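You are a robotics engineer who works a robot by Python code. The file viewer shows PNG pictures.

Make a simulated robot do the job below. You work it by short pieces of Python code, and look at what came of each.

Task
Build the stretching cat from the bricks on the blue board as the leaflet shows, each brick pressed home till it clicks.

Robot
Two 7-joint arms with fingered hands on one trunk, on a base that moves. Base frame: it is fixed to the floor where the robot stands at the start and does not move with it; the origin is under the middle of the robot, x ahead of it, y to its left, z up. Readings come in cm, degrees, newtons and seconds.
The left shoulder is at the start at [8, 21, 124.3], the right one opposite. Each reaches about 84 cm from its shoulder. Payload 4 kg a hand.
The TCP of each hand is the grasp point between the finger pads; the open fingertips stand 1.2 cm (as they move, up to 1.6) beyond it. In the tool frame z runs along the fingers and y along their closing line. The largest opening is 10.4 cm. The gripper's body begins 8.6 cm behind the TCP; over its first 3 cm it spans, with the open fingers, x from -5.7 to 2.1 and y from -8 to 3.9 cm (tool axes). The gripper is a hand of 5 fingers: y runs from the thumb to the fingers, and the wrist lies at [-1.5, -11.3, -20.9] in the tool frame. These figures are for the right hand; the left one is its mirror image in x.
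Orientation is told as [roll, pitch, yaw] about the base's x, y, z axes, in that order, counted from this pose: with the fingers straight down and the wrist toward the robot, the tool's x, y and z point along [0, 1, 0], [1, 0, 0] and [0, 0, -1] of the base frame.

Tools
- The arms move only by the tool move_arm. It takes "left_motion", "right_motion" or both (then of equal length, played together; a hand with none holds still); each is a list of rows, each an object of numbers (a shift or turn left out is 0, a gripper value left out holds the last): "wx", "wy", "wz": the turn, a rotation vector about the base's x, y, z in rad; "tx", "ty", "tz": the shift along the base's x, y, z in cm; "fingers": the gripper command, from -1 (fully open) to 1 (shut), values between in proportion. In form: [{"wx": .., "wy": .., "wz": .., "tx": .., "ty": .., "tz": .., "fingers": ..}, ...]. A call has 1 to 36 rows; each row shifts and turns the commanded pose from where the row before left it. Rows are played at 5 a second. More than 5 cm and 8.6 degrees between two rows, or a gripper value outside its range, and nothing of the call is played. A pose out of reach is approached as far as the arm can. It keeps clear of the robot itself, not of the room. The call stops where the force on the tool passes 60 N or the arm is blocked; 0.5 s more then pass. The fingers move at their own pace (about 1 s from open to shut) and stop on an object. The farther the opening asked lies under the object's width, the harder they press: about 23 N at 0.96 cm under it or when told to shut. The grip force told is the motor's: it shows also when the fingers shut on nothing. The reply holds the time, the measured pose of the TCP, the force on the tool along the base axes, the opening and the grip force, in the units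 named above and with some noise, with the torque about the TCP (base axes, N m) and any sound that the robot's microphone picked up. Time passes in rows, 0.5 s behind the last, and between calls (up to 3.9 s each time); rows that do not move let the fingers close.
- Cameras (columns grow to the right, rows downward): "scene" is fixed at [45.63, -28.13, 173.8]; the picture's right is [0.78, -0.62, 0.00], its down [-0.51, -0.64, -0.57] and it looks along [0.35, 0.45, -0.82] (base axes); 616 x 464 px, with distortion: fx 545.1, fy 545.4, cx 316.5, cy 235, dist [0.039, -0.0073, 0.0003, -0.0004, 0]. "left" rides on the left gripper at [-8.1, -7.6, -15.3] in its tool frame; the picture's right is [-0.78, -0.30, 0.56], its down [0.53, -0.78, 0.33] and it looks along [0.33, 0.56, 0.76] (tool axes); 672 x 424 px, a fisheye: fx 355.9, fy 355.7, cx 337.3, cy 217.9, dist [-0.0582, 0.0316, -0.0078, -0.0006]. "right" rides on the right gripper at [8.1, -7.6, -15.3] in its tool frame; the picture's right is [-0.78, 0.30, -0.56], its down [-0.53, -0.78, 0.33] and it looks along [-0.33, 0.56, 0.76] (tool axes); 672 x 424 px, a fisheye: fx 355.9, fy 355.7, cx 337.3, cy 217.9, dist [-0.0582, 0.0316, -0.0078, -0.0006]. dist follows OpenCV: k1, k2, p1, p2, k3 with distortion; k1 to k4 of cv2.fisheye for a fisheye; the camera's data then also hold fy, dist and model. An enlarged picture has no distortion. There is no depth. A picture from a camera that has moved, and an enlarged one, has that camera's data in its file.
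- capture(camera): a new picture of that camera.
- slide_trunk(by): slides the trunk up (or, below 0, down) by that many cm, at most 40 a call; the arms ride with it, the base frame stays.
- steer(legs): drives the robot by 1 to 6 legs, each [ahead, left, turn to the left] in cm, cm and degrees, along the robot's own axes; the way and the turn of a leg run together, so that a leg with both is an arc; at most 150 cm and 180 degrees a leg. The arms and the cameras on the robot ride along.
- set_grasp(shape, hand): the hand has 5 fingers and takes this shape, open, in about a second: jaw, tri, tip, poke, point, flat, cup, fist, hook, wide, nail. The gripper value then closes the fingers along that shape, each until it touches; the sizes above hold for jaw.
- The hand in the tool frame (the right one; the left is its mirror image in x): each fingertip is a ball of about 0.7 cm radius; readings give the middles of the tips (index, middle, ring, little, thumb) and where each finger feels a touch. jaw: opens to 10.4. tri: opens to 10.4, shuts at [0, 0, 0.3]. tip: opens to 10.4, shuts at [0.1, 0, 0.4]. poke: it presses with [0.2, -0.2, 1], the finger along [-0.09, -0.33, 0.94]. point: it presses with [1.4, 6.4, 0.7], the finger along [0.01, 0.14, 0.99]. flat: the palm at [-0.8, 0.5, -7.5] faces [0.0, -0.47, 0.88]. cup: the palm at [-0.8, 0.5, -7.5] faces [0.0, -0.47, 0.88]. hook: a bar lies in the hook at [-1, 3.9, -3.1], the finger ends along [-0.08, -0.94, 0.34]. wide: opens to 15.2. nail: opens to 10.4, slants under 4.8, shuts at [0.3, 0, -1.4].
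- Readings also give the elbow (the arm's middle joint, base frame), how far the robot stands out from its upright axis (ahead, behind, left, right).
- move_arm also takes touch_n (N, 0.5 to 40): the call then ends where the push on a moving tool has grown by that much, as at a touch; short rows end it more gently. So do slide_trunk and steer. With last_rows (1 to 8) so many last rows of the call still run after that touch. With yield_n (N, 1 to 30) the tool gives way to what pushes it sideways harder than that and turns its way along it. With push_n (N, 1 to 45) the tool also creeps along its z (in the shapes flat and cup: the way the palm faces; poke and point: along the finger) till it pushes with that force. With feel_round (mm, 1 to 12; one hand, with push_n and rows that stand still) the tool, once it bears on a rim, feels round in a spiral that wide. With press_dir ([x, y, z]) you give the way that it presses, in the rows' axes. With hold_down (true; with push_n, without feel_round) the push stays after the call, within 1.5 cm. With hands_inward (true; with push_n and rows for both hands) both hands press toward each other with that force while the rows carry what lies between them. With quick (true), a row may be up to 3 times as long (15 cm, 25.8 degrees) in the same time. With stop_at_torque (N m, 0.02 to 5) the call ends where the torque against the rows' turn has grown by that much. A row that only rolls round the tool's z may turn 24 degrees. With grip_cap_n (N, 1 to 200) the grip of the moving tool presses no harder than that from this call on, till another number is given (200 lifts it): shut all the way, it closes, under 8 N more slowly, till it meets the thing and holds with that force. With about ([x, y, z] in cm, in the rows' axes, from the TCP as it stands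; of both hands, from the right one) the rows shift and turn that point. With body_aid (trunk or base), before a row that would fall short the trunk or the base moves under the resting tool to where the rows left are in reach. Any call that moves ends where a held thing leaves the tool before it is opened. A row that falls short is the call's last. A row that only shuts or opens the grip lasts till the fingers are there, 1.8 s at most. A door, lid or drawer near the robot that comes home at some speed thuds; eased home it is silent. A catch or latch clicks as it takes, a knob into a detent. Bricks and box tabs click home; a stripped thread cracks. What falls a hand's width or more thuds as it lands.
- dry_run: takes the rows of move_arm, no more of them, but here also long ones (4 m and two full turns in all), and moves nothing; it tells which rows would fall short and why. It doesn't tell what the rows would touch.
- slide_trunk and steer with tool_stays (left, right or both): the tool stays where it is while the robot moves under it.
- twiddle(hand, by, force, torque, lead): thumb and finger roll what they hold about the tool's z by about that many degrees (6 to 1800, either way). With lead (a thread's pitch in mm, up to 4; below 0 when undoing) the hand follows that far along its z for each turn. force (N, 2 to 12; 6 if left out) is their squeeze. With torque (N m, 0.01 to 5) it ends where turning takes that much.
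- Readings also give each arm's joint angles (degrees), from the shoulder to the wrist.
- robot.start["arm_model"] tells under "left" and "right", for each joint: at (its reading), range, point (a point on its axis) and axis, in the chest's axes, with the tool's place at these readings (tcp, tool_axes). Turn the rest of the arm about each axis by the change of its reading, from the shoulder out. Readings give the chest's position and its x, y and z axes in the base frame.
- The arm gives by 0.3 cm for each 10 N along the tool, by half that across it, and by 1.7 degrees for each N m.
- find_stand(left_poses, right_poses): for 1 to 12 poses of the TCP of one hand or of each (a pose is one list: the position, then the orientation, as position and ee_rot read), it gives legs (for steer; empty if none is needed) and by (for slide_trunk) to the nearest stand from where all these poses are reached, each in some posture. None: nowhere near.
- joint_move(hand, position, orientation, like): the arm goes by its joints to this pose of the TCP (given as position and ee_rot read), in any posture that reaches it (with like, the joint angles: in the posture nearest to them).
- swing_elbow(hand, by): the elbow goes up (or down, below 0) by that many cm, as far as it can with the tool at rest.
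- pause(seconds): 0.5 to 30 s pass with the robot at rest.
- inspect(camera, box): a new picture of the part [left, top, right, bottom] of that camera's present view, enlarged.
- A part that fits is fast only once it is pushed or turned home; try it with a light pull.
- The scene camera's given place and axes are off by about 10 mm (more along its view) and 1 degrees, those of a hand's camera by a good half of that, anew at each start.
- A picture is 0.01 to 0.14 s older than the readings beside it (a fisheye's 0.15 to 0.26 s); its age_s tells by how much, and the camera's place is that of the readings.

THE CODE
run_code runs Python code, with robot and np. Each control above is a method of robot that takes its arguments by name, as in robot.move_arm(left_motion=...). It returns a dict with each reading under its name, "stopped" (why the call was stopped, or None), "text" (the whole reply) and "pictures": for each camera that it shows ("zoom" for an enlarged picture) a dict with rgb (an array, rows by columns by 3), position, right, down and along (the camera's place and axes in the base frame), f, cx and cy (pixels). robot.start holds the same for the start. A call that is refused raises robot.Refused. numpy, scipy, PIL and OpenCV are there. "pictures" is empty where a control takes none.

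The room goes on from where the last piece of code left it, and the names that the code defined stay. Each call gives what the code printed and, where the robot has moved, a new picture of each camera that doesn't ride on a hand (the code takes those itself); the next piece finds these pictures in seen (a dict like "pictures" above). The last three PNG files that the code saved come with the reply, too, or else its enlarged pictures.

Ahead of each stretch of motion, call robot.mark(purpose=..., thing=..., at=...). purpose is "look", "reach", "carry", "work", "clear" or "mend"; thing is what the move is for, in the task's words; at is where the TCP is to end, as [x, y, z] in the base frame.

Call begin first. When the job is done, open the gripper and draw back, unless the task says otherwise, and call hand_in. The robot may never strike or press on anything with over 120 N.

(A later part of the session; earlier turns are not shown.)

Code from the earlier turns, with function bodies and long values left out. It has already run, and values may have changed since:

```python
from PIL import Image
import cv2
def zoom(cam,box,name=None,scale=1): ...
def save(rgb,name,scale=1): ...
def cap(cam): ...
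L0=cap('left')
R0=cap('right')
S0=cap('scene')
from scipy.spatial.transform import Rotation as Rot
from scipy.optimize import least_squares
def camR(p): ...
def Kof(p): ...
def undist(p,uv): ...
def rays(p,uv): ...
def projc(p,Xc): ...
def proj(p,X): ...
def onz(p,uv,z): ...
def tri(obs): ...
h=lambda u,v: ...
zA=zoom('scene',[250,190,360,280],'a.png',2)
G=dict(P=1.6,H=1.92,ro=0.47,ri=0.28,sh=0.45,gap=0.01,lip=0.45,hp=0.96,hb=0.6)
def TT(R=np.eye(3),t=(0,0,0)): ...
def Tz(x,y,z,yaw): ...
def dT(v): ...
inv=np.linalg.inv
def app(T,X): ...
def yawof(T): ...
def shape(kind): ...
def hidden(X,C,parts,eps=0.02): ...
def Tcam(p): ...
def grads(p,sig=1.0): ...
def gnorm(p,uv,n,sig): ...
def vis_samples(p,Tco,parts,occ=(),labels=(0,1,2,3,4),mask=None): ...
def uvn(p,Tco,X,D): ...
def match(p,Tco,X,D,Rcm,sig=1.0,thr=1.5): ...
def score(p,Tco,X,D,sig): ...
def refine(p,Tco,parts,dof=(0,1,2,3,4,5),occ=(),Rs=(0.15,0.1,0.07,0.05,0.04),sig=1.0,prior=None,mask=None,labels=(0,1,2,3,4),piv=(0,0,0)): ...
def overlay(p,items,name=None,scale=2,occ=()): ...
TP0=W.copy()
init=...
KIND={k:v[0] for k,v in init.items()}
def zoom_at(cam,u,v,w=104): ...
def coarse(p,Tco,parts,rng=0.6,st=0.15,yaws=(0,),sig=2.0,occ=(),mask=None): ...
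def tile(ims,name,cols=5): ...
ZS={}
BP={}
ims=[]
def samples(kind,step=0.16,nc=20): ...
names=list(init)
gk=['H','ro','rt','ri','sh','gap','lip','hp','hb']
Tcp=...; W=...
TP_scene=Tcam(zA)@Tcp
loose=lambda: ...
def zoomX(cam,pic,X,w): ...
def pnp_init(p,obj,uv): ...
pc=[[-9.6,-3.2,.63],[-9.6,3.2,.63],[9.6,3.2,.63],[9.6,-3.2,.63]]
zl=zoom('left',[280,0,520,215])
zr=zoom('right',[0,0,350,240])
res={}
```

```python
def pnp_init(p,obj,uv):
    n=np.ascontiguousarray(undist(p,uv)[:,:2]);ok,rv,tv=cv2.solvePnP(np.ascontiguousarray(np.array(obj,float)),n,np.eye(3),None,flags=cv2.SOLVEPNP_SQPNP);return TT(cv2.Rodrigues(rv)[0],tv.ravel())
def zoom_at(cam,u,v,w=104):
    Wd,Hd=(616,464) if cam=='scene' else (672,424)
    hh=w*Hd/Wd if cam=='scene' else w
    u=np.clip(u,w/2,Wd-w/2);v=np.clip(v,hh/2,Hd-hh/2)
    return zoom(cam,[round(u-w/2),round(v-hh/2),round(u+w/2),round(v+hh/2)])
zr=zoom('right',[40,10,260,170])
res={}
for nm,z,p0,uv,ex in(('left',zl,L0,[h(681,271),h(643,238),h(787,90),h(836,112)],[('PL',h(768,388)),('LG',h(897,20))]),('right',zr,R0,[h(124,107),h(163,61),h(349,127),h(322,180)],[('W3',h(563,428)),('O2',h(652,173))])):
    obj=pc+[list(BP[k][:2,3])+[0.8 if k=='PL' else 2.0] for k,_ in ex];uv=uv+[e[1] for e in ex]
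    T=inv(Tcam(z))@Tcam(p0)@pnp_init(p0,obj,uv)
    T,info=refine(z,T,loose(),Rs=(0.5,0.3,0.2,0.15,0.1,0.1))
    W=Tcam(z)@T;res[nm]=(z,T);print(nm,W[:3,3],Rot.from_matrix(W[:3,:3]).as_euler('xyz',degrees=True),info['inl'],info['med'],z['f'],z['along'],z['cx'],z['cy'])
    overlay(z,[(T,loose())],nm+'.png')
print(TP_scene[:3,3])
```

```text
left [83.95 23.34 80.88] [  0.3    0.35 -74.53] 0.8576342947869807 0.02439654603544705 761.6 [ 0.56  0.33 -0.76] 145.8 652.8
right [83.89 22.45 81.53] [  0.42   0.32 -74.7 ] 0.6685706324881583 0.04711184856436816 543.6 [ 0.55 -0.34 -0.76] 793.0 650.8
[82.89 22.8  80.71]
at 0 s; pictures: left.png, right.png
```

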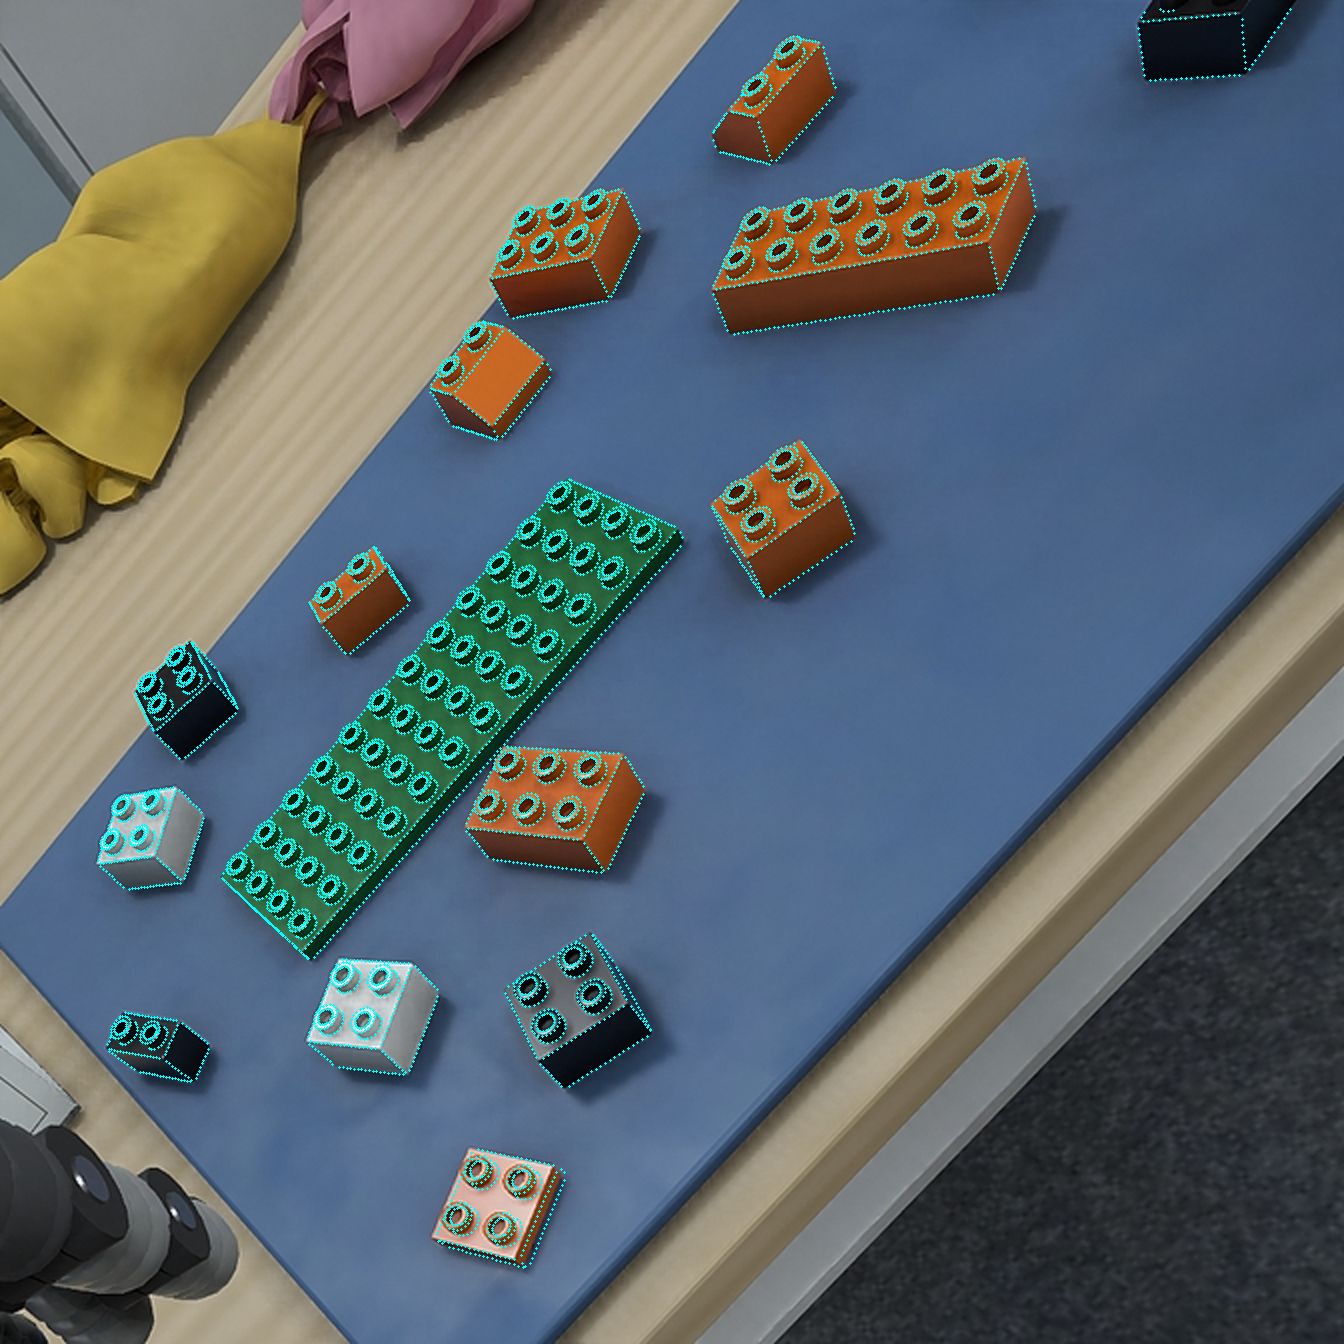

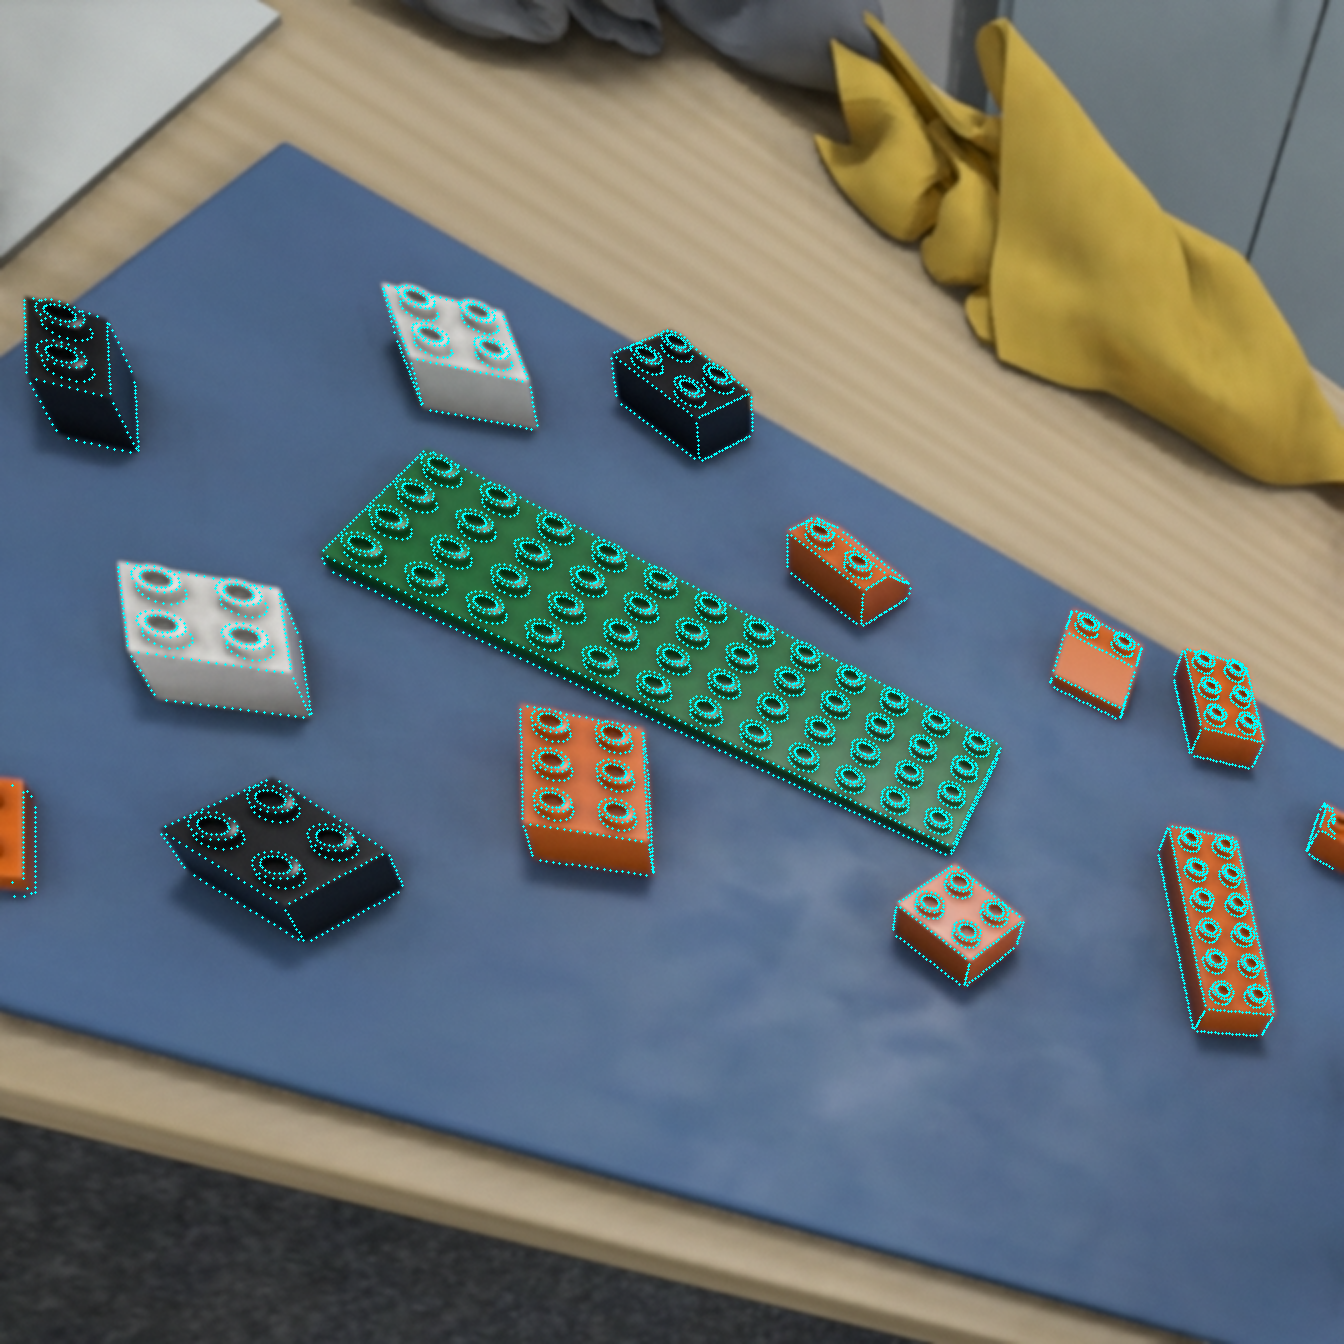

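```python
T,s=coarse(ZS['PL'],Tcp@BP['PL'],[('pl',np.eye(4))],rng=0.4,st=0.04,yaws=(-1,0,1),sig=1.2)
T,info=refine(ZS['PL'],T,[('pl',np.eye(4))],dof=(0,1,5),Rs=(0.06,0.05,0.04));BP['PL']=inv(Tcp)@T;print(BP['PL'][:3,3],yawof(BP['PL']),info['inl'])
def inplate(p,Tco):
    q=dict(p);Ti=inv(Tco);q.update(position=Ti[:3,3],right=Ti[:3,0],down=Ti[:3,1],along=Ti[:3,2]);return q
Sp=inplate(S0,Tcp);Lp=inplate(L0,res['left'][1]);Rp=inplate(R0,res['right'][1])
print('leaflet top right',tri([(Sp,h(534,112)),(Lp,h(314,146))]))
print('leaflet bottom right',tri([(Sp,h(475,380)),(Lp,h(575,349))]))
print('leaflet foot back',onz(Sp,h(567,280),-0.5),'bottom left',onz(Sp,h(190,240),-0.5))
print('board',onz(Sp,[h(340,542),h(555,322),h(1067,594),h(901,913)],0))
print('table edge',onz(Sp,[h(24,358),h(380,578),h(840,905)],-0.5))
print('right foot',tri([(Lp,h(1258,230)),(Rp,h(582,650))]),'left foot',onz(Sp,h(262,665),-81))
print('tray',onz(Sp,[h(1080,618),h(925,910)],2))
print('base front',onz(L0,[h(1185,720),h(1315,648)],25),onz(R0,[h(125,780),h(10,800)],25))
AM=robot.start['arm_model']
def fk(side,q,full=False):
    m=AM[side];T=np.eye(4);P=[]
    for i in range(7):
        a=np.array(m['axis'][i]);a=a/np.linalg.norm(a);p=np.array(m['point'][i]);P.append(app(T,p))
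        R=Rot.from_rotvec(a*np.radians(q[i]-m['at'][i])).as_matrix();T=T@TT(R,p-R@p)
    T=T@TT(np.array(m['tool_axes']).T,m['tcp'])
    return (T,np.array(P)) if full else T
R0T=np.array([[0,1,0],[1,0,0],[0,0,-1.]]).T
def Rtool(rpy): return Rot.from_euler('xyz',rpy,degrees=True).as_matrix()@R0T
def ik(side,T,q0=None):
    m=AM[side];rg=np.array(m['range']);q0=np.clip(m['at'] if q0 is None else q0,rg[:,0]+1,rg[:,1]-1);mid=rg.mean(1);hw=(rg[:,1]-rg[:,0])/2
    def f(q):
        F=fk(side,q);return np.r_[F[:3,3]-T[:3,3],30*Rot.from_matrix(F[:3,:3]@T[:3,:3].T).as_rotvec(),0.1*((q-mid)/hw)**3]
    s=least_squares(f,q0,bounds=(rg[:,0],rg[:,1]),max_nfev=60);return s.x,np.linalg.norm(s.fun[:6])
plan=[('W2','left',28.5),('W1','left',35.6),('O1','left',-21),('O3','right',-7.3),('T1','left',-67.3),('T2','left',-65.9),('LG','left',-66.2),('K2','left',-18.5),('W3','right',-21.2),('K3','right',11.3),('S3','left',-91.6),('S1','right',73.7),('O2','right',-24.4),('T3','right',89.3),('K1','left',-14.1),('PL','left',25.5),('S2','left',-85.9),('W4','right',11.5),('K12','left',26.4)]
def chestpose(x,y,z,psi,xr,yr,dz=0): return TT(Rtool([0,0,psi]),[y-yr-1,-(x-xr)-0.5,81+z-124.76-dz])
for xr,yr in((10,-51),):
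    for k,side,psi in plan:
        q,e=ik(side,chestpose(*BP[k][:2,3],1.5,psi,xr,yr));print(k,side,psi,round(e,2),q.round(),fk(side,q,True)[1][3].round())
    for side in('left','right'):
        for x,z in((-8,17),(-4.8,2),(8,15),(4.8,2)):
            q,e=ik(side,chestpose(x,0,z,0,xr,yr));print(x,z,side,round(e,2),q.round())
```

```text
[-11.21 -17.13  -0.  ] 25.540759721325983 0.9192546583850931
leaflet top right (array([-21.26,  16.87,  25.41]), [np.float64(0.03517912918042022), np.float64(0.035179129180434844)])
leaflet bottom right (array([-20.81,   2.96,  -1.55]), [np.float64(0.13113520986756294), np.float64(0.13113520986756305)])
leaflet foot back [[-21.55  20.62  -0.5 ]] bottom left [[-62.15  -1.24  -0.5 ]]
board [[-17.11 -21.45   0.  ]
 [-18.23  14.16   0.  ]
 [ 43.3   15.62   0.  ]
 [ 44.12 -19.76   0.  ]]
table edge [[-62.18 -24.6   -0.5 ]
 [-11.39 -21.95  -0.5 ]
 [ 39.87 -21.99  -0.5 ]]
right foot (array([ 75.58, -18.47, -78.35]), [np.float64(0.03613861454612019), np.float64(0.03613861454613082)]) left foot [[-58.99 -21.74 -81.  ]]
tray [[ 45.17  12.53   2.  ]
 [ 45.42 -19.1    2.  ]]
base front [[27.43 11.59 25.  ]
 [24.93 -8.37 25.  ]] [[29.67  7.75 25.  ]
 [16.51 21.92 25.  ]]
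W2 left 28.5 0.0 [ 28.  -6. -38. 107. -26. -73.  38.] [  3.  19. -30.]
W1 left 35.6 0.0 [-16.  27.  11.  72. -29. -71.  43.] [ 18.  17. -28.]
O1 left -21 0.0 [-19.   8. -15.  96.  -6. -67.  14.] [  9.  20. -30.]
O3 right -7.3 0.0 [ 11.   0.   7. 103.   7. -68. -12.] [  5. -21. -31.]
T1 left -67.3 0.0 [ 45.  14. -52.  93.  43. -82. -58.] [ 10.  26. -30.]
T2 left -65.9 0.0 [-16.  59. -13.  20.  44. -55. -59.] [ 31.  14. -17.]
LG left -66.2 0.0 [-17.  32. -17.  66.  31. -66. -37.] [ 21.  17. -27.]
K2 left -18.5 0.0 [  3. -18.  -3. 117.  11. -64. -20.] [ -4.  20. -28.]
W3 right -21.2 0.0 [-19. -24.  10. 121. -16. -66.  35.] [ -6. -26. -27.]
K3 right 11.3 0.0 [-19.  -1.  25. 105.  11. -69. -18.] [  5. -22. -31.]
S3 left -91.6 1.93 [-26.  69.  45.   2.  -4. -59. -85.] [ 31.   7. -12.]
S1 right 73.7 0.0 [-15.  53. -16.  32.  44. -62. -60.] [ 29. -16. -20.]
O2 right -24.4 0.0 [-18.  39.  40.  61. -30. -56.  10.] [ 23. -15. -25.]
T3 right 89.3 0.0 [ 26.  45. -23.  46.  52. -95. -97.] [ 25. -31. -23.]
K1 left -14.1 0.0 [  7.  34. -16.  62.  14. -59.  -8.] [ 22.  23. -26.]
PL left 25.5 0.0 [ 13. -26. -16. 121. -24. -63.  30.] [ -8.  17. -26.]
S2 left -85.9 0.0 [ -8.  63. -30.  14.  66. -67. -84.] [ 33.  18. -15.]
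W4 right 11.5 0.0 [-36. -17.  60. 110.  34. -69. -33.] [ -2. -26. -29.]
K12 left 26.4 0.0 [ -6.   8.  10.  95. -16. -69.  24.] [  9.  20. -30.]
-8 17 left 0.0 [ 18.  28. -25. 107.   7. -96.  11.]
-4.8 2 left 0.0 [ -6.  10.  -3.  94.  -5. -68.   9.]
8 15 left 0.0 [-10.  32. -25.  97.  -7. -95.  32.]
4.8 2 left 0.0 [ -6.  16. -22.  88. -11. -71.  30.]
-8 17 right 0.0 [-48.  53.  -3.  61. -25. -89.  46.]
-4.8 2 right 0.0 [-42.  39. -10.  55. -23. -71.  55.]
8 15 right 0.0 [-57.  37.  31.  91. -33. -87.  16.]
4.8 2 right 0.0 [-40.  25.   3.  75. -24. -71.  39.]
at 0 s; pictures: none, as the robot has not moved
```

```python
LOG=[]
def show(r,side=None):
    global last
    last=r;LOG.append({k:v for k,v in r.items() if k!='pictures'})
    skip=('chest','stands out','trunk travel','elbow')
    o={'left':'right_','right':'left_'}.get(side,'@@')
    print(' | '.join(l for l in r['text'].split('\n') if not l.startswith(o) and (side is None or not any(s in l for s in skip))))
    return r
TP=Tz(83.5,22.8,81.0,-74.5)
robot.mark(purpose='reach',thing='the bricks on the blue board',at=[75.0,37.5,94.4])
r=show(robot.steer(legs=[[38.4,-7.5,15.4]]))
if not r['stopped']: r=show(robot.slide_trunk(by=-9))
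```

```text
t: 3.5 | left_position: [75.53, 37.44, 104.42] | left_ee_rot: [-0.2, 0.2, 15.5] | left_contact_force: [-0.6, 0.3, -0.7] | left_wrist_torque: [-0.03, -0.02, 0.0] | left_gripper_width: 10.38 | left_grip_force: 0.1 | left_shape: jaw | left_fingertips: [[-0.66, 5.74, 0.29], [1.16, 5.9, 0.47], [2.82, 5.89, 0.05], [4.28, 5.66, -1.92], [0.0, -5.92, 0.23]] | left_joint angles: [21.4, 32.8, -2.3, 118.8, 14.0, -115.3, -8.9] | left_elbow: [53.15, 29.13, 97.94] | right_position: [99.2, 2.76, 109.62] | right_ee_rot: [-0.1, 0.0, 15.5] | right_contact_force: [-0.4, -0.5, -0.3] | right_wrist_torque: [0.0, 0.0, 0.02] | right_gripper_width: 10.36 | right_grip_force: 0.0 | right_shape: jaw | right_fingertips: [[0.63, 5.8, 0.3], [-1.12, 5.92, 0.43], [-2.82, 5.88, -0.04], [-4.27, 5.71, -1.88], [0.08, -5.93, 0.15]] | right_joint angles: [-24.6, 57.1, 18.4, 87.6, -21.6, -103.6, -3.4] | right_elbow: [70.86, -4.24, 106.55] | trunk travel left (down, up): [-61.8, 22.2] | robot x, y, heading: [39.56, -2.13, 15.3] | stands out: [66.5, 27.0, 34.8, 29.5] | chest position: [39.77, -2.05, 124.34] | chest axes: [[0.9637, 0.2669, -0.0028], [-0.2669, 0.9637, -0.0008], [0.0025, 0.0016, 1.0]]
t: 5.2 | left_position: [75.52, 37.52, 95.39] | left_ee_rot: [-0.3, 0.2, 15.5] | left_contact_force: [0.3, -0.3, 0.2] | left_wrist_torque: [-0.01, -0.03, -0.02] | left_gripper_width: 10.38 | left_grip_force: 0.2 | left_shape: jaw | left_fingertips: [[-0.66, 5.74, 0.29], [1.16, 5.9, 0.47], [2.82, 5.89, 0.05], [4.28, 5.66, -1.92], [0.0, -5.92, 0.23]] | left_joint angles: [21.3, 33.0, -2.3, 118.6, 14.0, -115.3, -8.8] | left_elbow: [52.95, 29.12, 88.95] | right_position: [99.21, 2.77, 100.73] | right_ee_rot: [-0.1, 0.0, 15.5] | right_contact_force: [-0.1, -0.4, -0.5] | right_wrist_torque: [-0.04, 0.02, -0.01]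 | right_gripper_width: 10.36 | right_grip_force: 0.0 | right_shape: jaw | right_fingertips: [[0.63, 5.8, 0.3], [-1.12, 5.92, 0.43], [-2.82, 5.88, -0.04], [-4.27, 5.71, -1.88], [0.08, -5.93, 0.15]] | right_joint angles: [-24.5, 57.1, 18.3, 87.5, -21.5, -103.6, -3.4] | right_elbow: [70.91, -4.3, 97.68] | trunk travel left (down, up): [-52.8, 31.2] | robot x, y, heading: [39.55, -2.14, 15.3] | stands out: [66.5, 27.0, 34.8, 29.5] | chest position: [39.77, -1.95, 115.28] | chest axes: [[0.9637, 0.2669, -0.0025], [-0.2669, 0.9637, -0.0006], [0.0023, 0.0013, 1.0]]
at 5 s; pictures: scene
```

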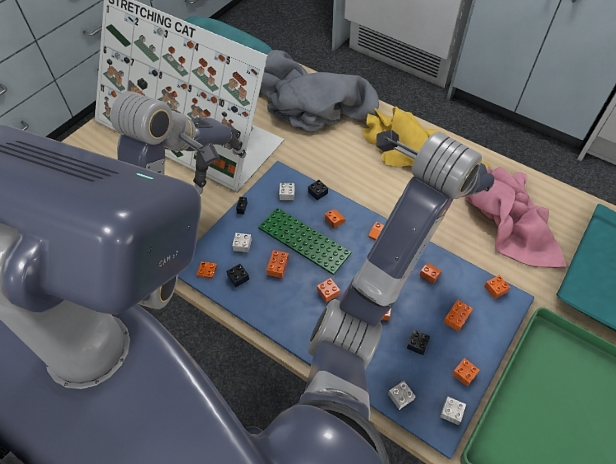

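```python
robot.mark(purpose='reach',thing='white 2x2 brick',at=list(app(TP@BP['W2'],[0,0,1.6])))
r=show(robot.set_grasp(shape='tri',hand='left'),'left')
r=show(robot.set_grasp(shape='tri',hand='right'),'right')
print(r['left_position'],r['left_ee_rot'])
L1=cap('left');R1=cap('right');save(L1['rgb'],'a.png',2);save(R1['rgb'],'b.png',2)
zoom('scene',[150,105,270,195],'c.png',2);
```

```text
t: 6.0 | left_position: [75.47, 37.47, 95.37] | left_ee_rot: [-0.2, 0.2, 15.5] | left_contact_force: [1.0, 0.4, 0.4] | left_wrist_torque: [0.04, 0.03, 0.04] | left_gripper_width: 10.22 | left_grip_force: 0.0 | left_shape: tri | left_fingertips: [[-0.77, 5.83, 0.31], [0.91, 5.95, 0.4], [2.45, -0.68, -5.24], [3.56, -0.88, -5.66], [0.0, -5.92, 0.23]] | left_joint angles: [21.3, 32.9, -2.3, 118.6, 14.0, -115.2, -8.8] | robot x, y, heading: [39.55, -2.14, 15.3]
t: 7.0 | right_position: [99.21, 2.72, 100.75] | right_ee_rot: [-0.1, 0.1, 15.5] | right_contact_force: [0.2, 0.8, 0.7] | right_wrist_torque: [0.02, 0.0, -0.01] | right_gripper_width: 10.2 | right_grip_force: 0.1 | right_shape: tri | right_fingertips: [[0.79, 5.82, 0.3], [-0.88, 5.9, 0.47], [-2.55, -0.78, -5.07], [-3.59, -0.98, -5.56], [0.08, -5.93, 0.15]] | right_joint angles: [-24.5, 57.0, 18.3, 87.5, -21.5, -103.5, -3.4] | robot x, y, heading: [39.55, -2.14, 15.3]
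[75.47, 37.47, 95.37] [-0.2, 0.2, 15.5]
at 7 s; pictures: scene, a.png, b.png, c.png
```

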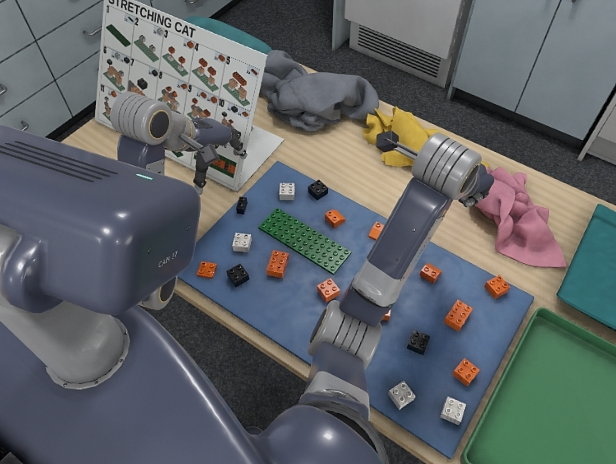

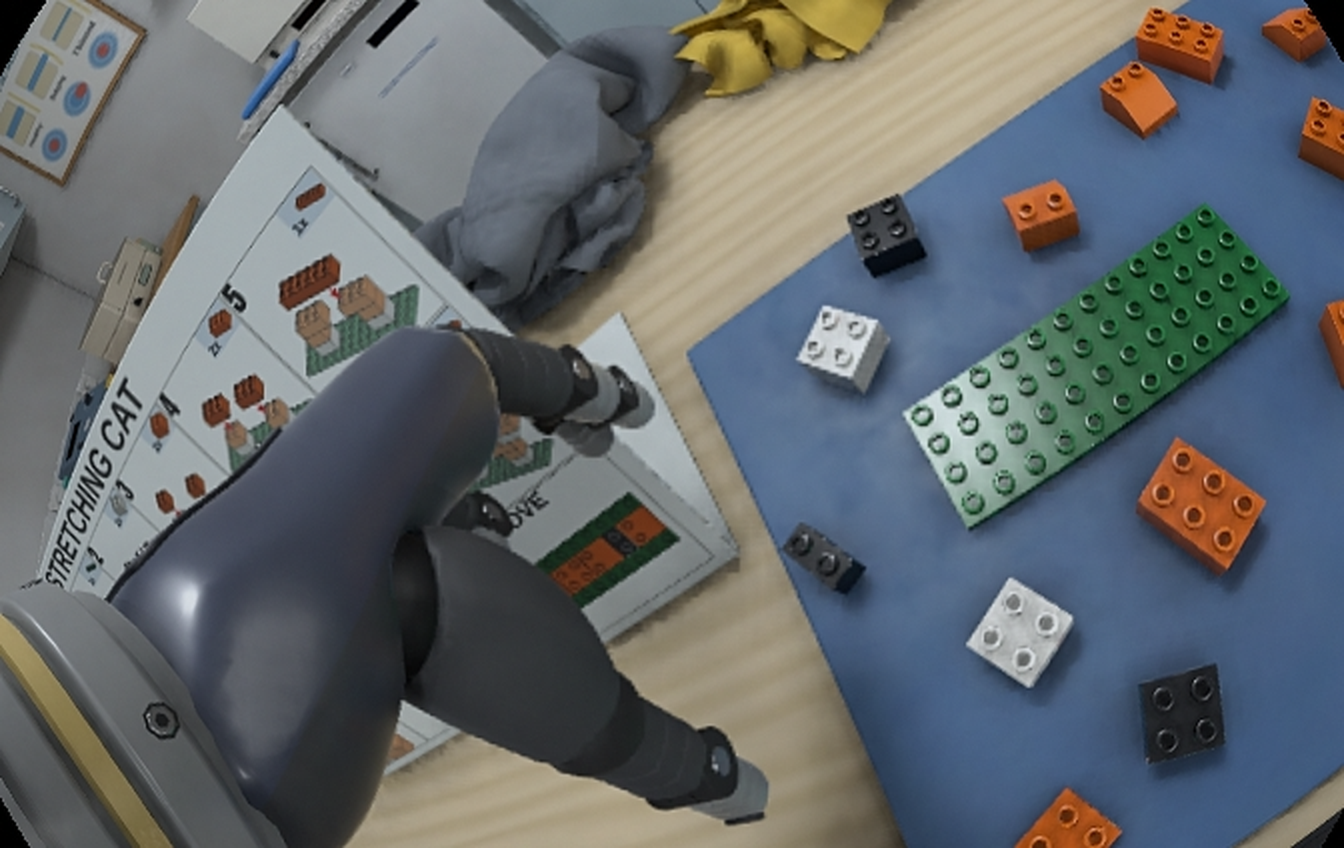

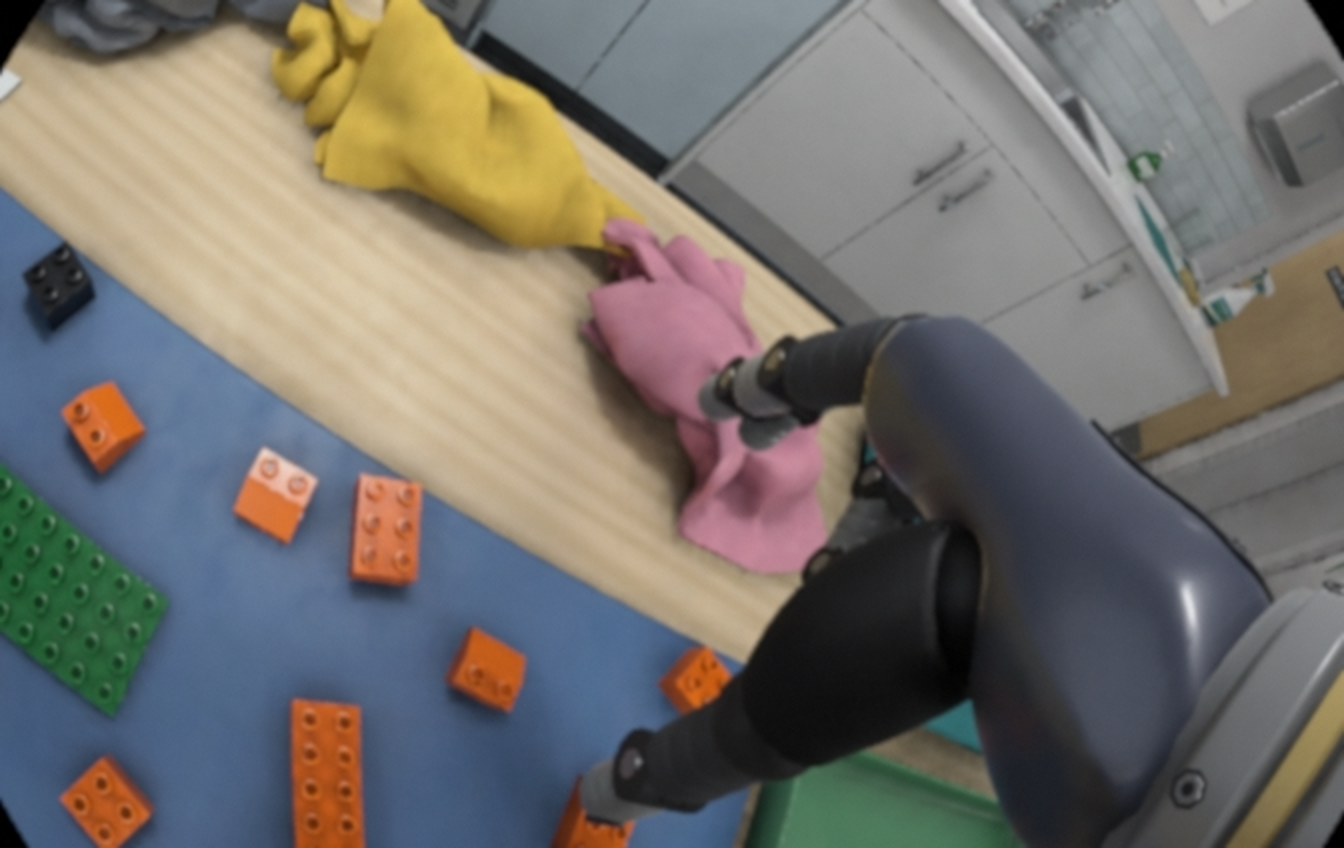

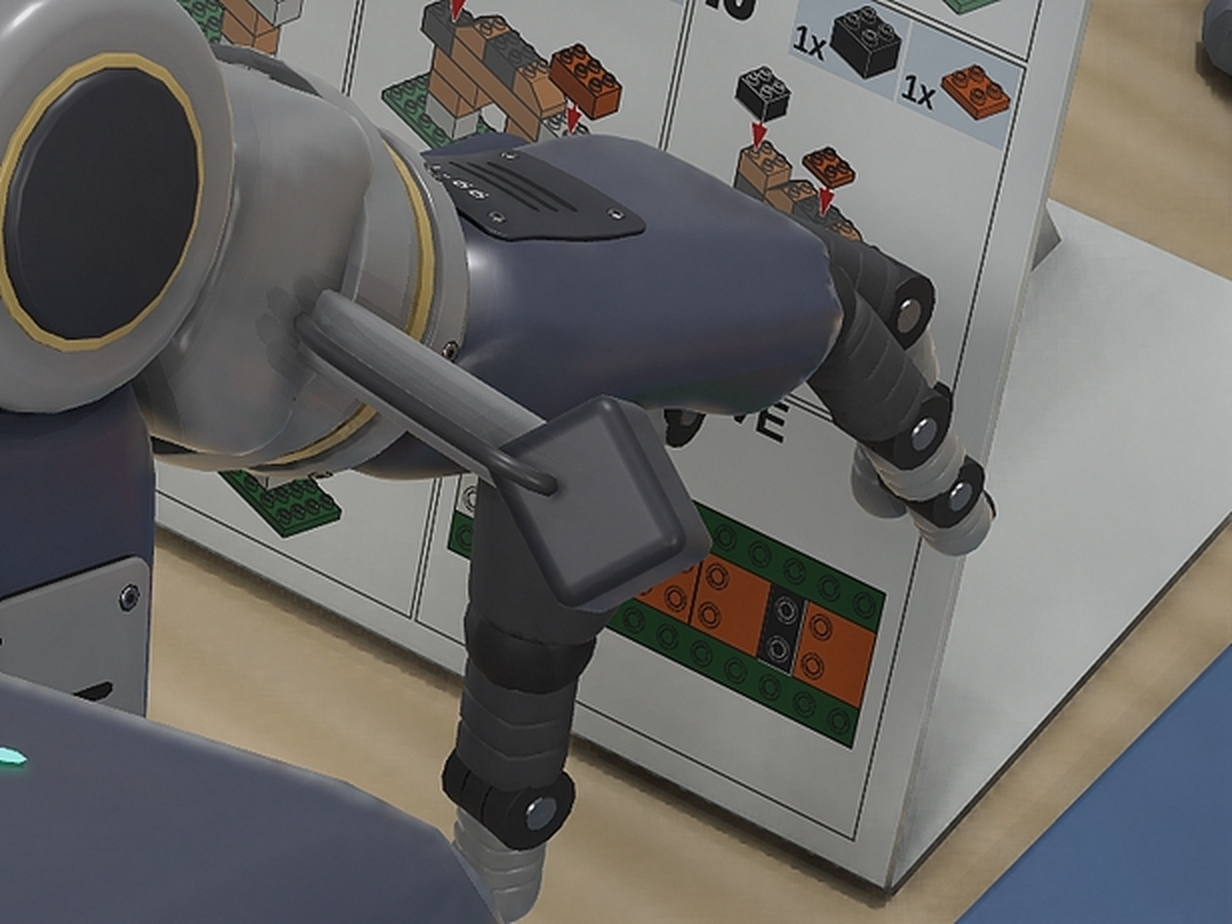

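```python
DEL={'left':np.eye(4),'right':np.eye(4),'scene':np.eye(4)}
OBS=[]
def add_obs(side,p,Tco,info,w=1.0): OBS.append(dict(side=side,Tg=Tcam(p),Tco=Tco.copy(),c=info['X'].mean(0) if isinstance(info,dict) else np.array(info,float),w=w))
add_obs('scene',zA,Tcp,[10,0,1]);add_obs('left',res['left'][0],res['left'][1],[0,0,1],0.5);add_obs('right',res['right'][0],res['right'][1],[0,0,1],0.4)
def rv(T): return np.degrees(Rot.from_matrix(T[:3,:3]).as_rotvec())
EXTRA=[]
def calib(verbose=True):
    global TP
    S=['left','right','scene']
    def parts(x): return Tz(*x[:4]),{s:dT(x[4+6*i:10+6*i]) for i,s in enumerate(S)}
    def errs(x):
        P,D=parts(x);o=[]
        for ob in OBS:
            E=inv(P)@ob['Tg']@D[ob['side']]@ob['Tco'];o.append(np.r_[app(E,ob['c'])-ob['c'],rv(E)])
        return np.array(o)
    def f(x):
        P,D=parts(x)
        r=(errs(x)/np.array([.06,.06,.06,.15,.15,.15])*np.array([o['w'] for o in OBS])[:,None]).ravel()
        return np.r_[r,x[4:16]/np.tile([.35,.35,.35,.35,.35,.35],2),x[16:]/[.6,.6,1,.6,.6,.6],[e(P,D) for e in EXTRA]]
    s=least_squares(f,np.r_[TP[:3,3],yawof(TP),np.zeros(18)],loss='soft_l1',f_scale=2);x=s.x
    TP,D=parts(x);DEL.update(D);sd=np.sqrt(np.diag(inv(s.jac.T@s.jac)))
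    if verbose:
        print('TP',x[:4],'sd',sd[:4]);print('dL',x[4:10],'dR',x[10:16],'dS',x[16:])
        for ob,e in list(zip(OBS,errs(x)))[-int(verbose if verbose is not True else 8):]: print('  ',ob['side'],e)
def Ttrue(side,p): return Tcam(p)@DEL[side]
def fixed(side,p):
    q=dict(p);T=Ttrue(side,p);q.update(position=T[:3,3],right=T[:3,0],down=T[:3,1],along=T[:3,2]);return q
calib()
def coarse_img(p,Tco,parts,rng=1.0,st=0.1,sig=2.0,mask=None):
    return coarse(p,Tco,parts,rng=rng,st=st,sig=sig,mask=mask)[0]
zl=zoom('left',[400,80,650,380]);zr=zoom('right',[20,170,280,420])
for side,z in(('left',zl),('right',zr)):
    T=inv(Ttrue(side,z))@TP;T=coarse_img(z,T,loose(),rng=0.9)
    T,info=refine(z,T,loose(),Rs=(0.4,0.3,0.2,0.15,0.1,0.07,0.05));print(side,info['inl'],info['med']);add_obs(side,z,T,info)
    overlay(z,[(T,loose())],side+'.png',1.5)
calib()
```

```text
TP [ 83.8   22.68  81.06 -74.61] sd [0.29 0.33 0.3  0.29]
dL [ 0.13 -0.15 -0.32  0.13  0.34 -0.05] dR [-0.32 -0.11  0.15 -0.14 -0.01 -0.22] dS [-0.08 -0.12 -0.05  0.24  0.44 -0.12]
   scene [ 0.   -0.   -0.   -0.02  0.03  0.01]
   left [-0.03  0.02 -0.02  0.14  0.06 -0.06]
   right [ 0.04 -0.03  0.04  0.2   0.22  0.01]
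left 0.8863301400147384 0.014632563146653267
right 0.8253236778582401 0.0302206318875424
TP [ 83.82  22.49  80.94 -74.74] sd [0.23 0.23 0.26 0.17]
dL [ 0.19 -0.23 -0.29  0.09  0.52 -0.03] dR [-0.37 -0.26  0.09 -0.37  0.16 -0.26] dS [-0.09  0.03 -0.02  0.22  0.51 -0.02]
   scene [ 0.    0.    0.   -0.03  0.02  0.02]
   left [-0.02 -0.02 -0.05 -0.02 -0.02  0.02]
   right [-0.02  0.03  0.08  0.04  0.03 -0.02]
   left [-0.01  0.01  0.01  0.09  0.05 -0.01]
   right [ 0.02 -0.01 -0.01  0.01  0.06  0.  ]
at 7 s; pictures: left.png, right.png
```

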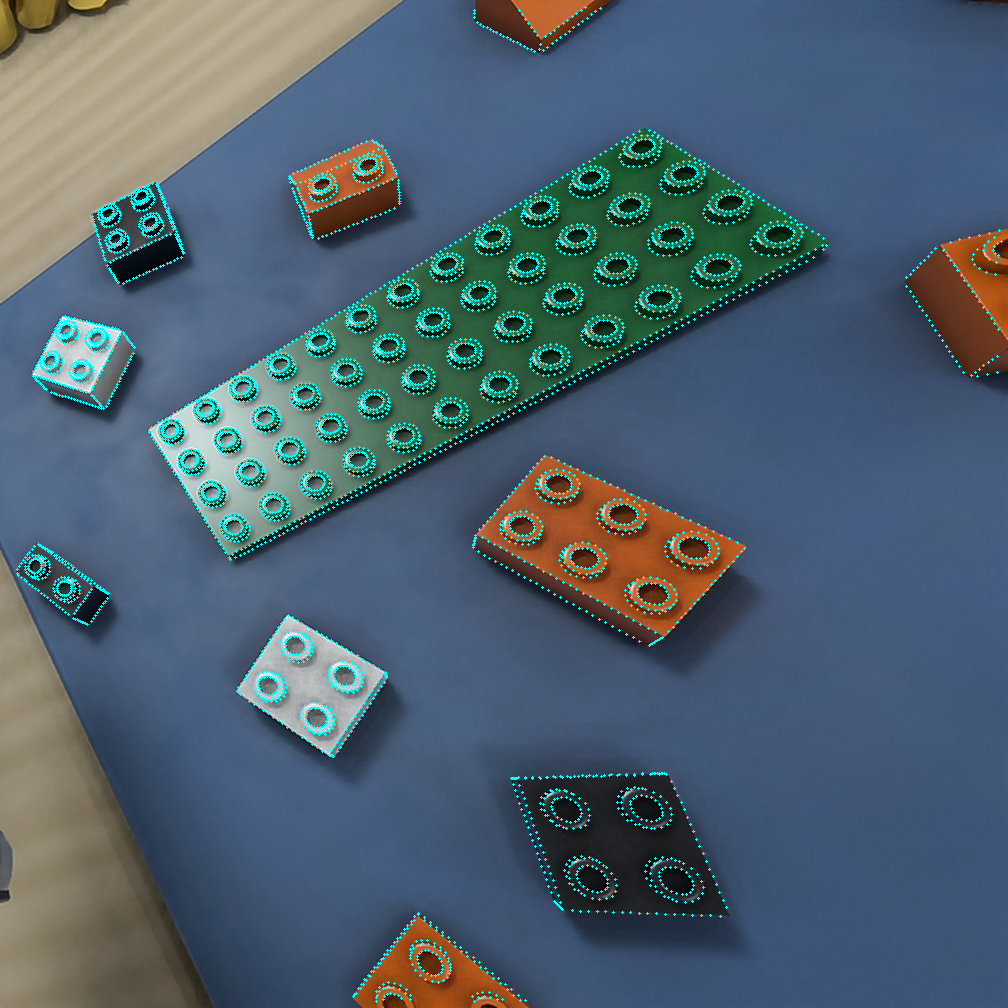

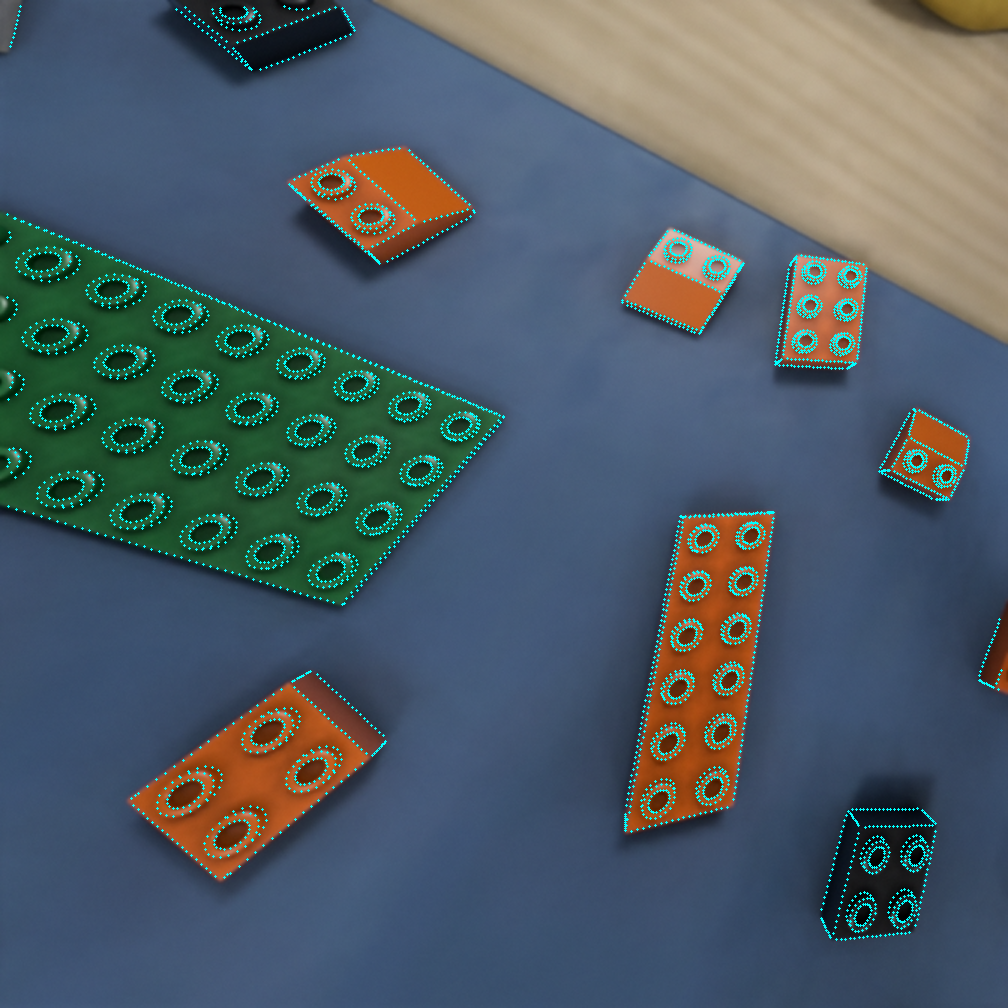

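```python
from scipy.spatial.transform import Slerp
from scipy.interpolate import PchipInterpolator
def Ttool(side,r=None):
    r=r or last;return TT(Rtool(r[side+'_ee_rot']),r[side+'_position'])
def fval(w): return float(np.clip(1-2*w/10.4,-1,1))
FING={'left':-1.0,'right':-1.0}
def path(Ts,vmax=4.2,wmax=7.5,blend=4.0,n=None,nmin=2):
    """smooth pose path through Ts (corners rounded), eased at both ends; returns list of poses"""
    P=[T[:3,3] for T in Ts];pts=[P[0]];us=[0.]
    for i in range(1,len(P)-1):
        la=np.linalg.norm(P[i]-P[i-1]);lb=np.linalg.norm(P[i+1]-P[i]);ra=min(blend/max(la,1e-6),0.5 if i>1 else 0.7);rb=min(blend/max(lb,1e-6),0.5 if i<len(P)-2 else 0.7)
        a=P[i]+(P[i-1]-P[i])*ra;b=P[i]+(P[i+1]-P[i])*rb
        for t in np.linspace(0,1,15):
            pts.append((1-t)**2*a+2*t*(1-t)*P[i]+t*t*b);us.append((1-t)**2*(i-ra)+2*t*(1-t)*i+t*t*(i+rb))
    pts.append(P[-1]);us.append(len(P)-1.);pts=np.array(pts);us=np.array(us)+np.arange(len(us))*1e-9
    U=np.linspace(0,len(P)-1,600);X=np.stack([np.interp(U,us,pts[:,k]) for k in range(3)],1)
    sl=Slerp(np.arange(len(P)),Rot.from_matrix([T[:3,:3] for T in Ts]));Rs=sl(U)
    c=np.maximum(np.linalg.norm(np.diff(X,axis=0),axis=1)/vmax,np.degrees((Rs[1:]*Rs[:-1].inv()).magnitude())/wmax)+1e-9
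    c=np.r_[0,np.cumsum(c)];L=c[-1]
    if n is None: n=max(nmin,int(np.ceil(L+(2 if L>1 else L*2))))
    v=np.minimum(1,np.minimum((np.arange(n)+1)/2.5,(n-np.arange(n))/3.2));s=np.cumsum(v)/v.sum()*L
    u=np.clip(np.interp(s,c,U),0,len(P)-1)
    return [Ts[0]]+[TT(R,[np.interp(a,U,X[:,k]) for k in range(3)]) for a,R in zip(u,sl(u).as_matrix())]
def torows(Ps,f=None):
    rows=[]
    for i,(A,B) in enumerate(zip(Ps[:-1],Ps[1:])):
        w=Rot.from_matrix(B[:3,:3]@A[:3,:3].T).as_rotvec();t=B[:3,3]-A[:3,3]
        row=dict(zip(('wx','wy','wz','tx','ty','tz'),[round(float(a),5) for a in np.r_[w,t]]))
        if f is not None and f[i] is not None: row['fingers']=float(f[i])
        rows.append(row)
    return rows
def up(T,d): T=T.copy();T[2,3]+=d;return T
def ramp(a,b,n,s=0.,e=0.7): return [a+(b-a)*float(np.clip(((i+1)/n-s)/(e-s),0,1)) for i in range(n)]
def handP(x,y,z,psi): return TP@TT(Rtool([0,0,psi-90+180]) if False else Rtool([0,0,psi+90]),[x,y,z])
def grasp_pose(k,psi,off=0.,zg=1.65):
    c=BP[k][:3,3];a=np.radians(psi);return handP(c[0]+off*np.cos(a),c[1]+off*np.sin(a),zg,psi)
def move(side,Ts,fto=None,fs=0.,fe=0.7,dry=False,pk={},**kw):
    Ps=path([Ttool(side)]+list(Ts),**pk);n=len(Ps)-1
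    rows=torows(Ps,None if fto is None else ramp(FING[side],fto,n,fs,fe))
    if dry: return robot.dry_run(**{side+'_motion':rows})['text']
    r=show(robot.move_arm(**{side+'_motion':rows},**kw),side)
    if fto is not None: FING[side]=fto
    return r
def move2(TL,TR,fl=None,fr=None,dry=False,fs=(0,0),fe=(0.7,0.7),**kw):
    A=[Ttool('left')]+list(TL);B=[Ttool('right')]+list(TR);n=max(len(path(A)),len(path(B)))-1
    a=torows(path(A,n=n),None if fl is None else ramp(FING['left'],fl,n,fs[0],fe[0]));b=torows(path(B,n=n),None if fr is None else ramp(FING['right'],fr,n,fs[1],fe[1]))
    if dry: return robot.dry_run(left_motion=a,right_motion=b)['text']
    r=show(robot.move_arm(left_motion=a,right_motion=b,**kw))
    if fl is not None: FING['left']=fl
    if fr is not None: FING['right']=fr
    return r
def rpy(T): return Rot.from_matrix(T[:3,:3]@R0T.T).as_euler('xyz',degrees=True)
def pick_psi(k,near):
    per=90 if KIND[k] in('22','pl') else 180;y=yawof(BP[k]);return y+per*round((near-y)/per)
gL=grasp_pose('W2',pick_psi('W2',28));gR=grasp_pose('O3',pick_psi('O3',0))
print(gL[:3,3],rpy(gL),gR[:3,3],rpy(gR))
txt=move2([up(gL,3.5)],[up(gR,7)],fval(5.2),fval(5.2),dry=True);print(txt)
```

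```text
[73.26 29.48 82.59] [ 0.    0.   43.81] [ 88.39 -17.44  82.59] [0.   0.   7.93]
every row is in reach
left fingertips at the last pose, as now bent (base frame): [[77.9, 32.8, 85.8], [76.8, 34.1, 85.7], [70.9, 30.6, 91.6], [70.0, 31.3, 92.2], [68.8, 25.2, 85.9]]
right fingertips at the last pose, as now bent (base frame): [[93.9, -15.9, 89.3], [94.3, -17.6, 89.2], [87.9, -20.1, 94.7], [87.9, -21.2, 95.2], [82.5, -18.3, 89.4]]
at 7 s; pictures: scene
```

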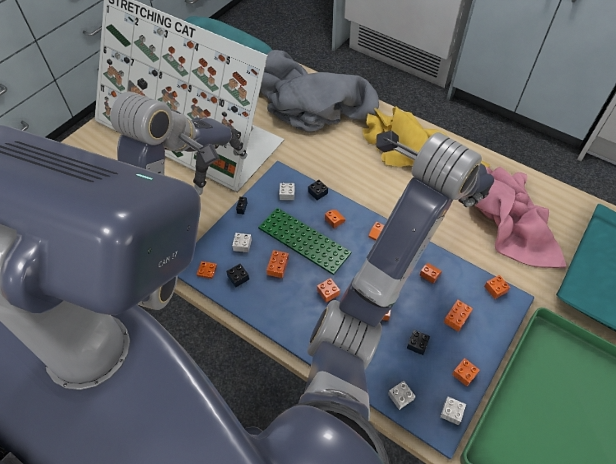

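```python
robot.mark(purpose='reach',thing='white 2x2 brick',at=list(gL[:3,3]))
r=move2([up(gL,3.5)],[up(gR,7)],fval(5.2),fval(5.2))
print(up(gL,3.5)[:3,3],up(gR,7)[:3,3])
L2=cap('left');R2=cap('right');save(L2['rgb'],'a.png',2);save(R2['rgb'],'b.png',2)
```

```text
t: 9.9 | left_position: [72.94, 29.34, 86.04] | left_ee_rot: [0.0, -0.3, 43.8] | left_contact_force: [-0.4, 0.2, 0.3] | left_wrist_torque: [-0.01, 0.0, 0.01] | left_gripper_width: 5.19 | left_grip_force: 0.1 | left_shape: tri | left_fingertips: [[-0.92, 3.25, 0.37], [0.78, 3.33, 0.41], [2.51, -0.71, -5.46], [3.66, -0.77, -6.21], [-0.02, -3.45, 0.28]] | left_joint angles: [5.0, 6.6, -15.1, 126.1, -21.0, -101.0, 28.9] | left_elbow: [42.74, 21.19, 85.24] | right_position: [88.54, -17.53, 89.52] | right_ee_rot: [0.0, -0.3, 8.2] | right_contact_force: [-0.2, -0.3, 0.4] | right_wrist_torque: [-0.01, -0.01, -0.03] | right_gripper_width: 5.16 | right_grip_force: 0.0 | right_shape: tri | right_fingertips: [[1.03, 3.33, 0.43], [-0.94, 3.33, 0.39], [-2.48, -0.72, -5.47], [-3.54, -0.79, -6.22], [0.04, -3.39, 0.33]] | right_joint angles: [-14.4, 20.0, 34.7, 123.5, -2.2, -103.6, -16.4] | right_elbow: [59.62, -14.67, 86.32] | left joints allow a turn about the tool's z of: [260.0, -30.0] | right joints allow a turn about the tool's z of: [220.0, -30.0] | trunk travel left (down, up): [-52.8, 31.2] | robot x, y, heading: [39.55, -2.14, 15.3] | stands out: [49.7, 27.0, 28.0, 34.4] | chest position: [39.72, -2.16, 115.35] | chest axes: [[0.9637, 0.2669, -0.0018], [-0.2669, 0.9637, 0.0001], [0.0017, 0.0004, 1.0]]
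[73.26 29.48 86.09] [ 88.39 -17.44  89.59]
at 10 s; pictures: scene, a.png, b.png
```

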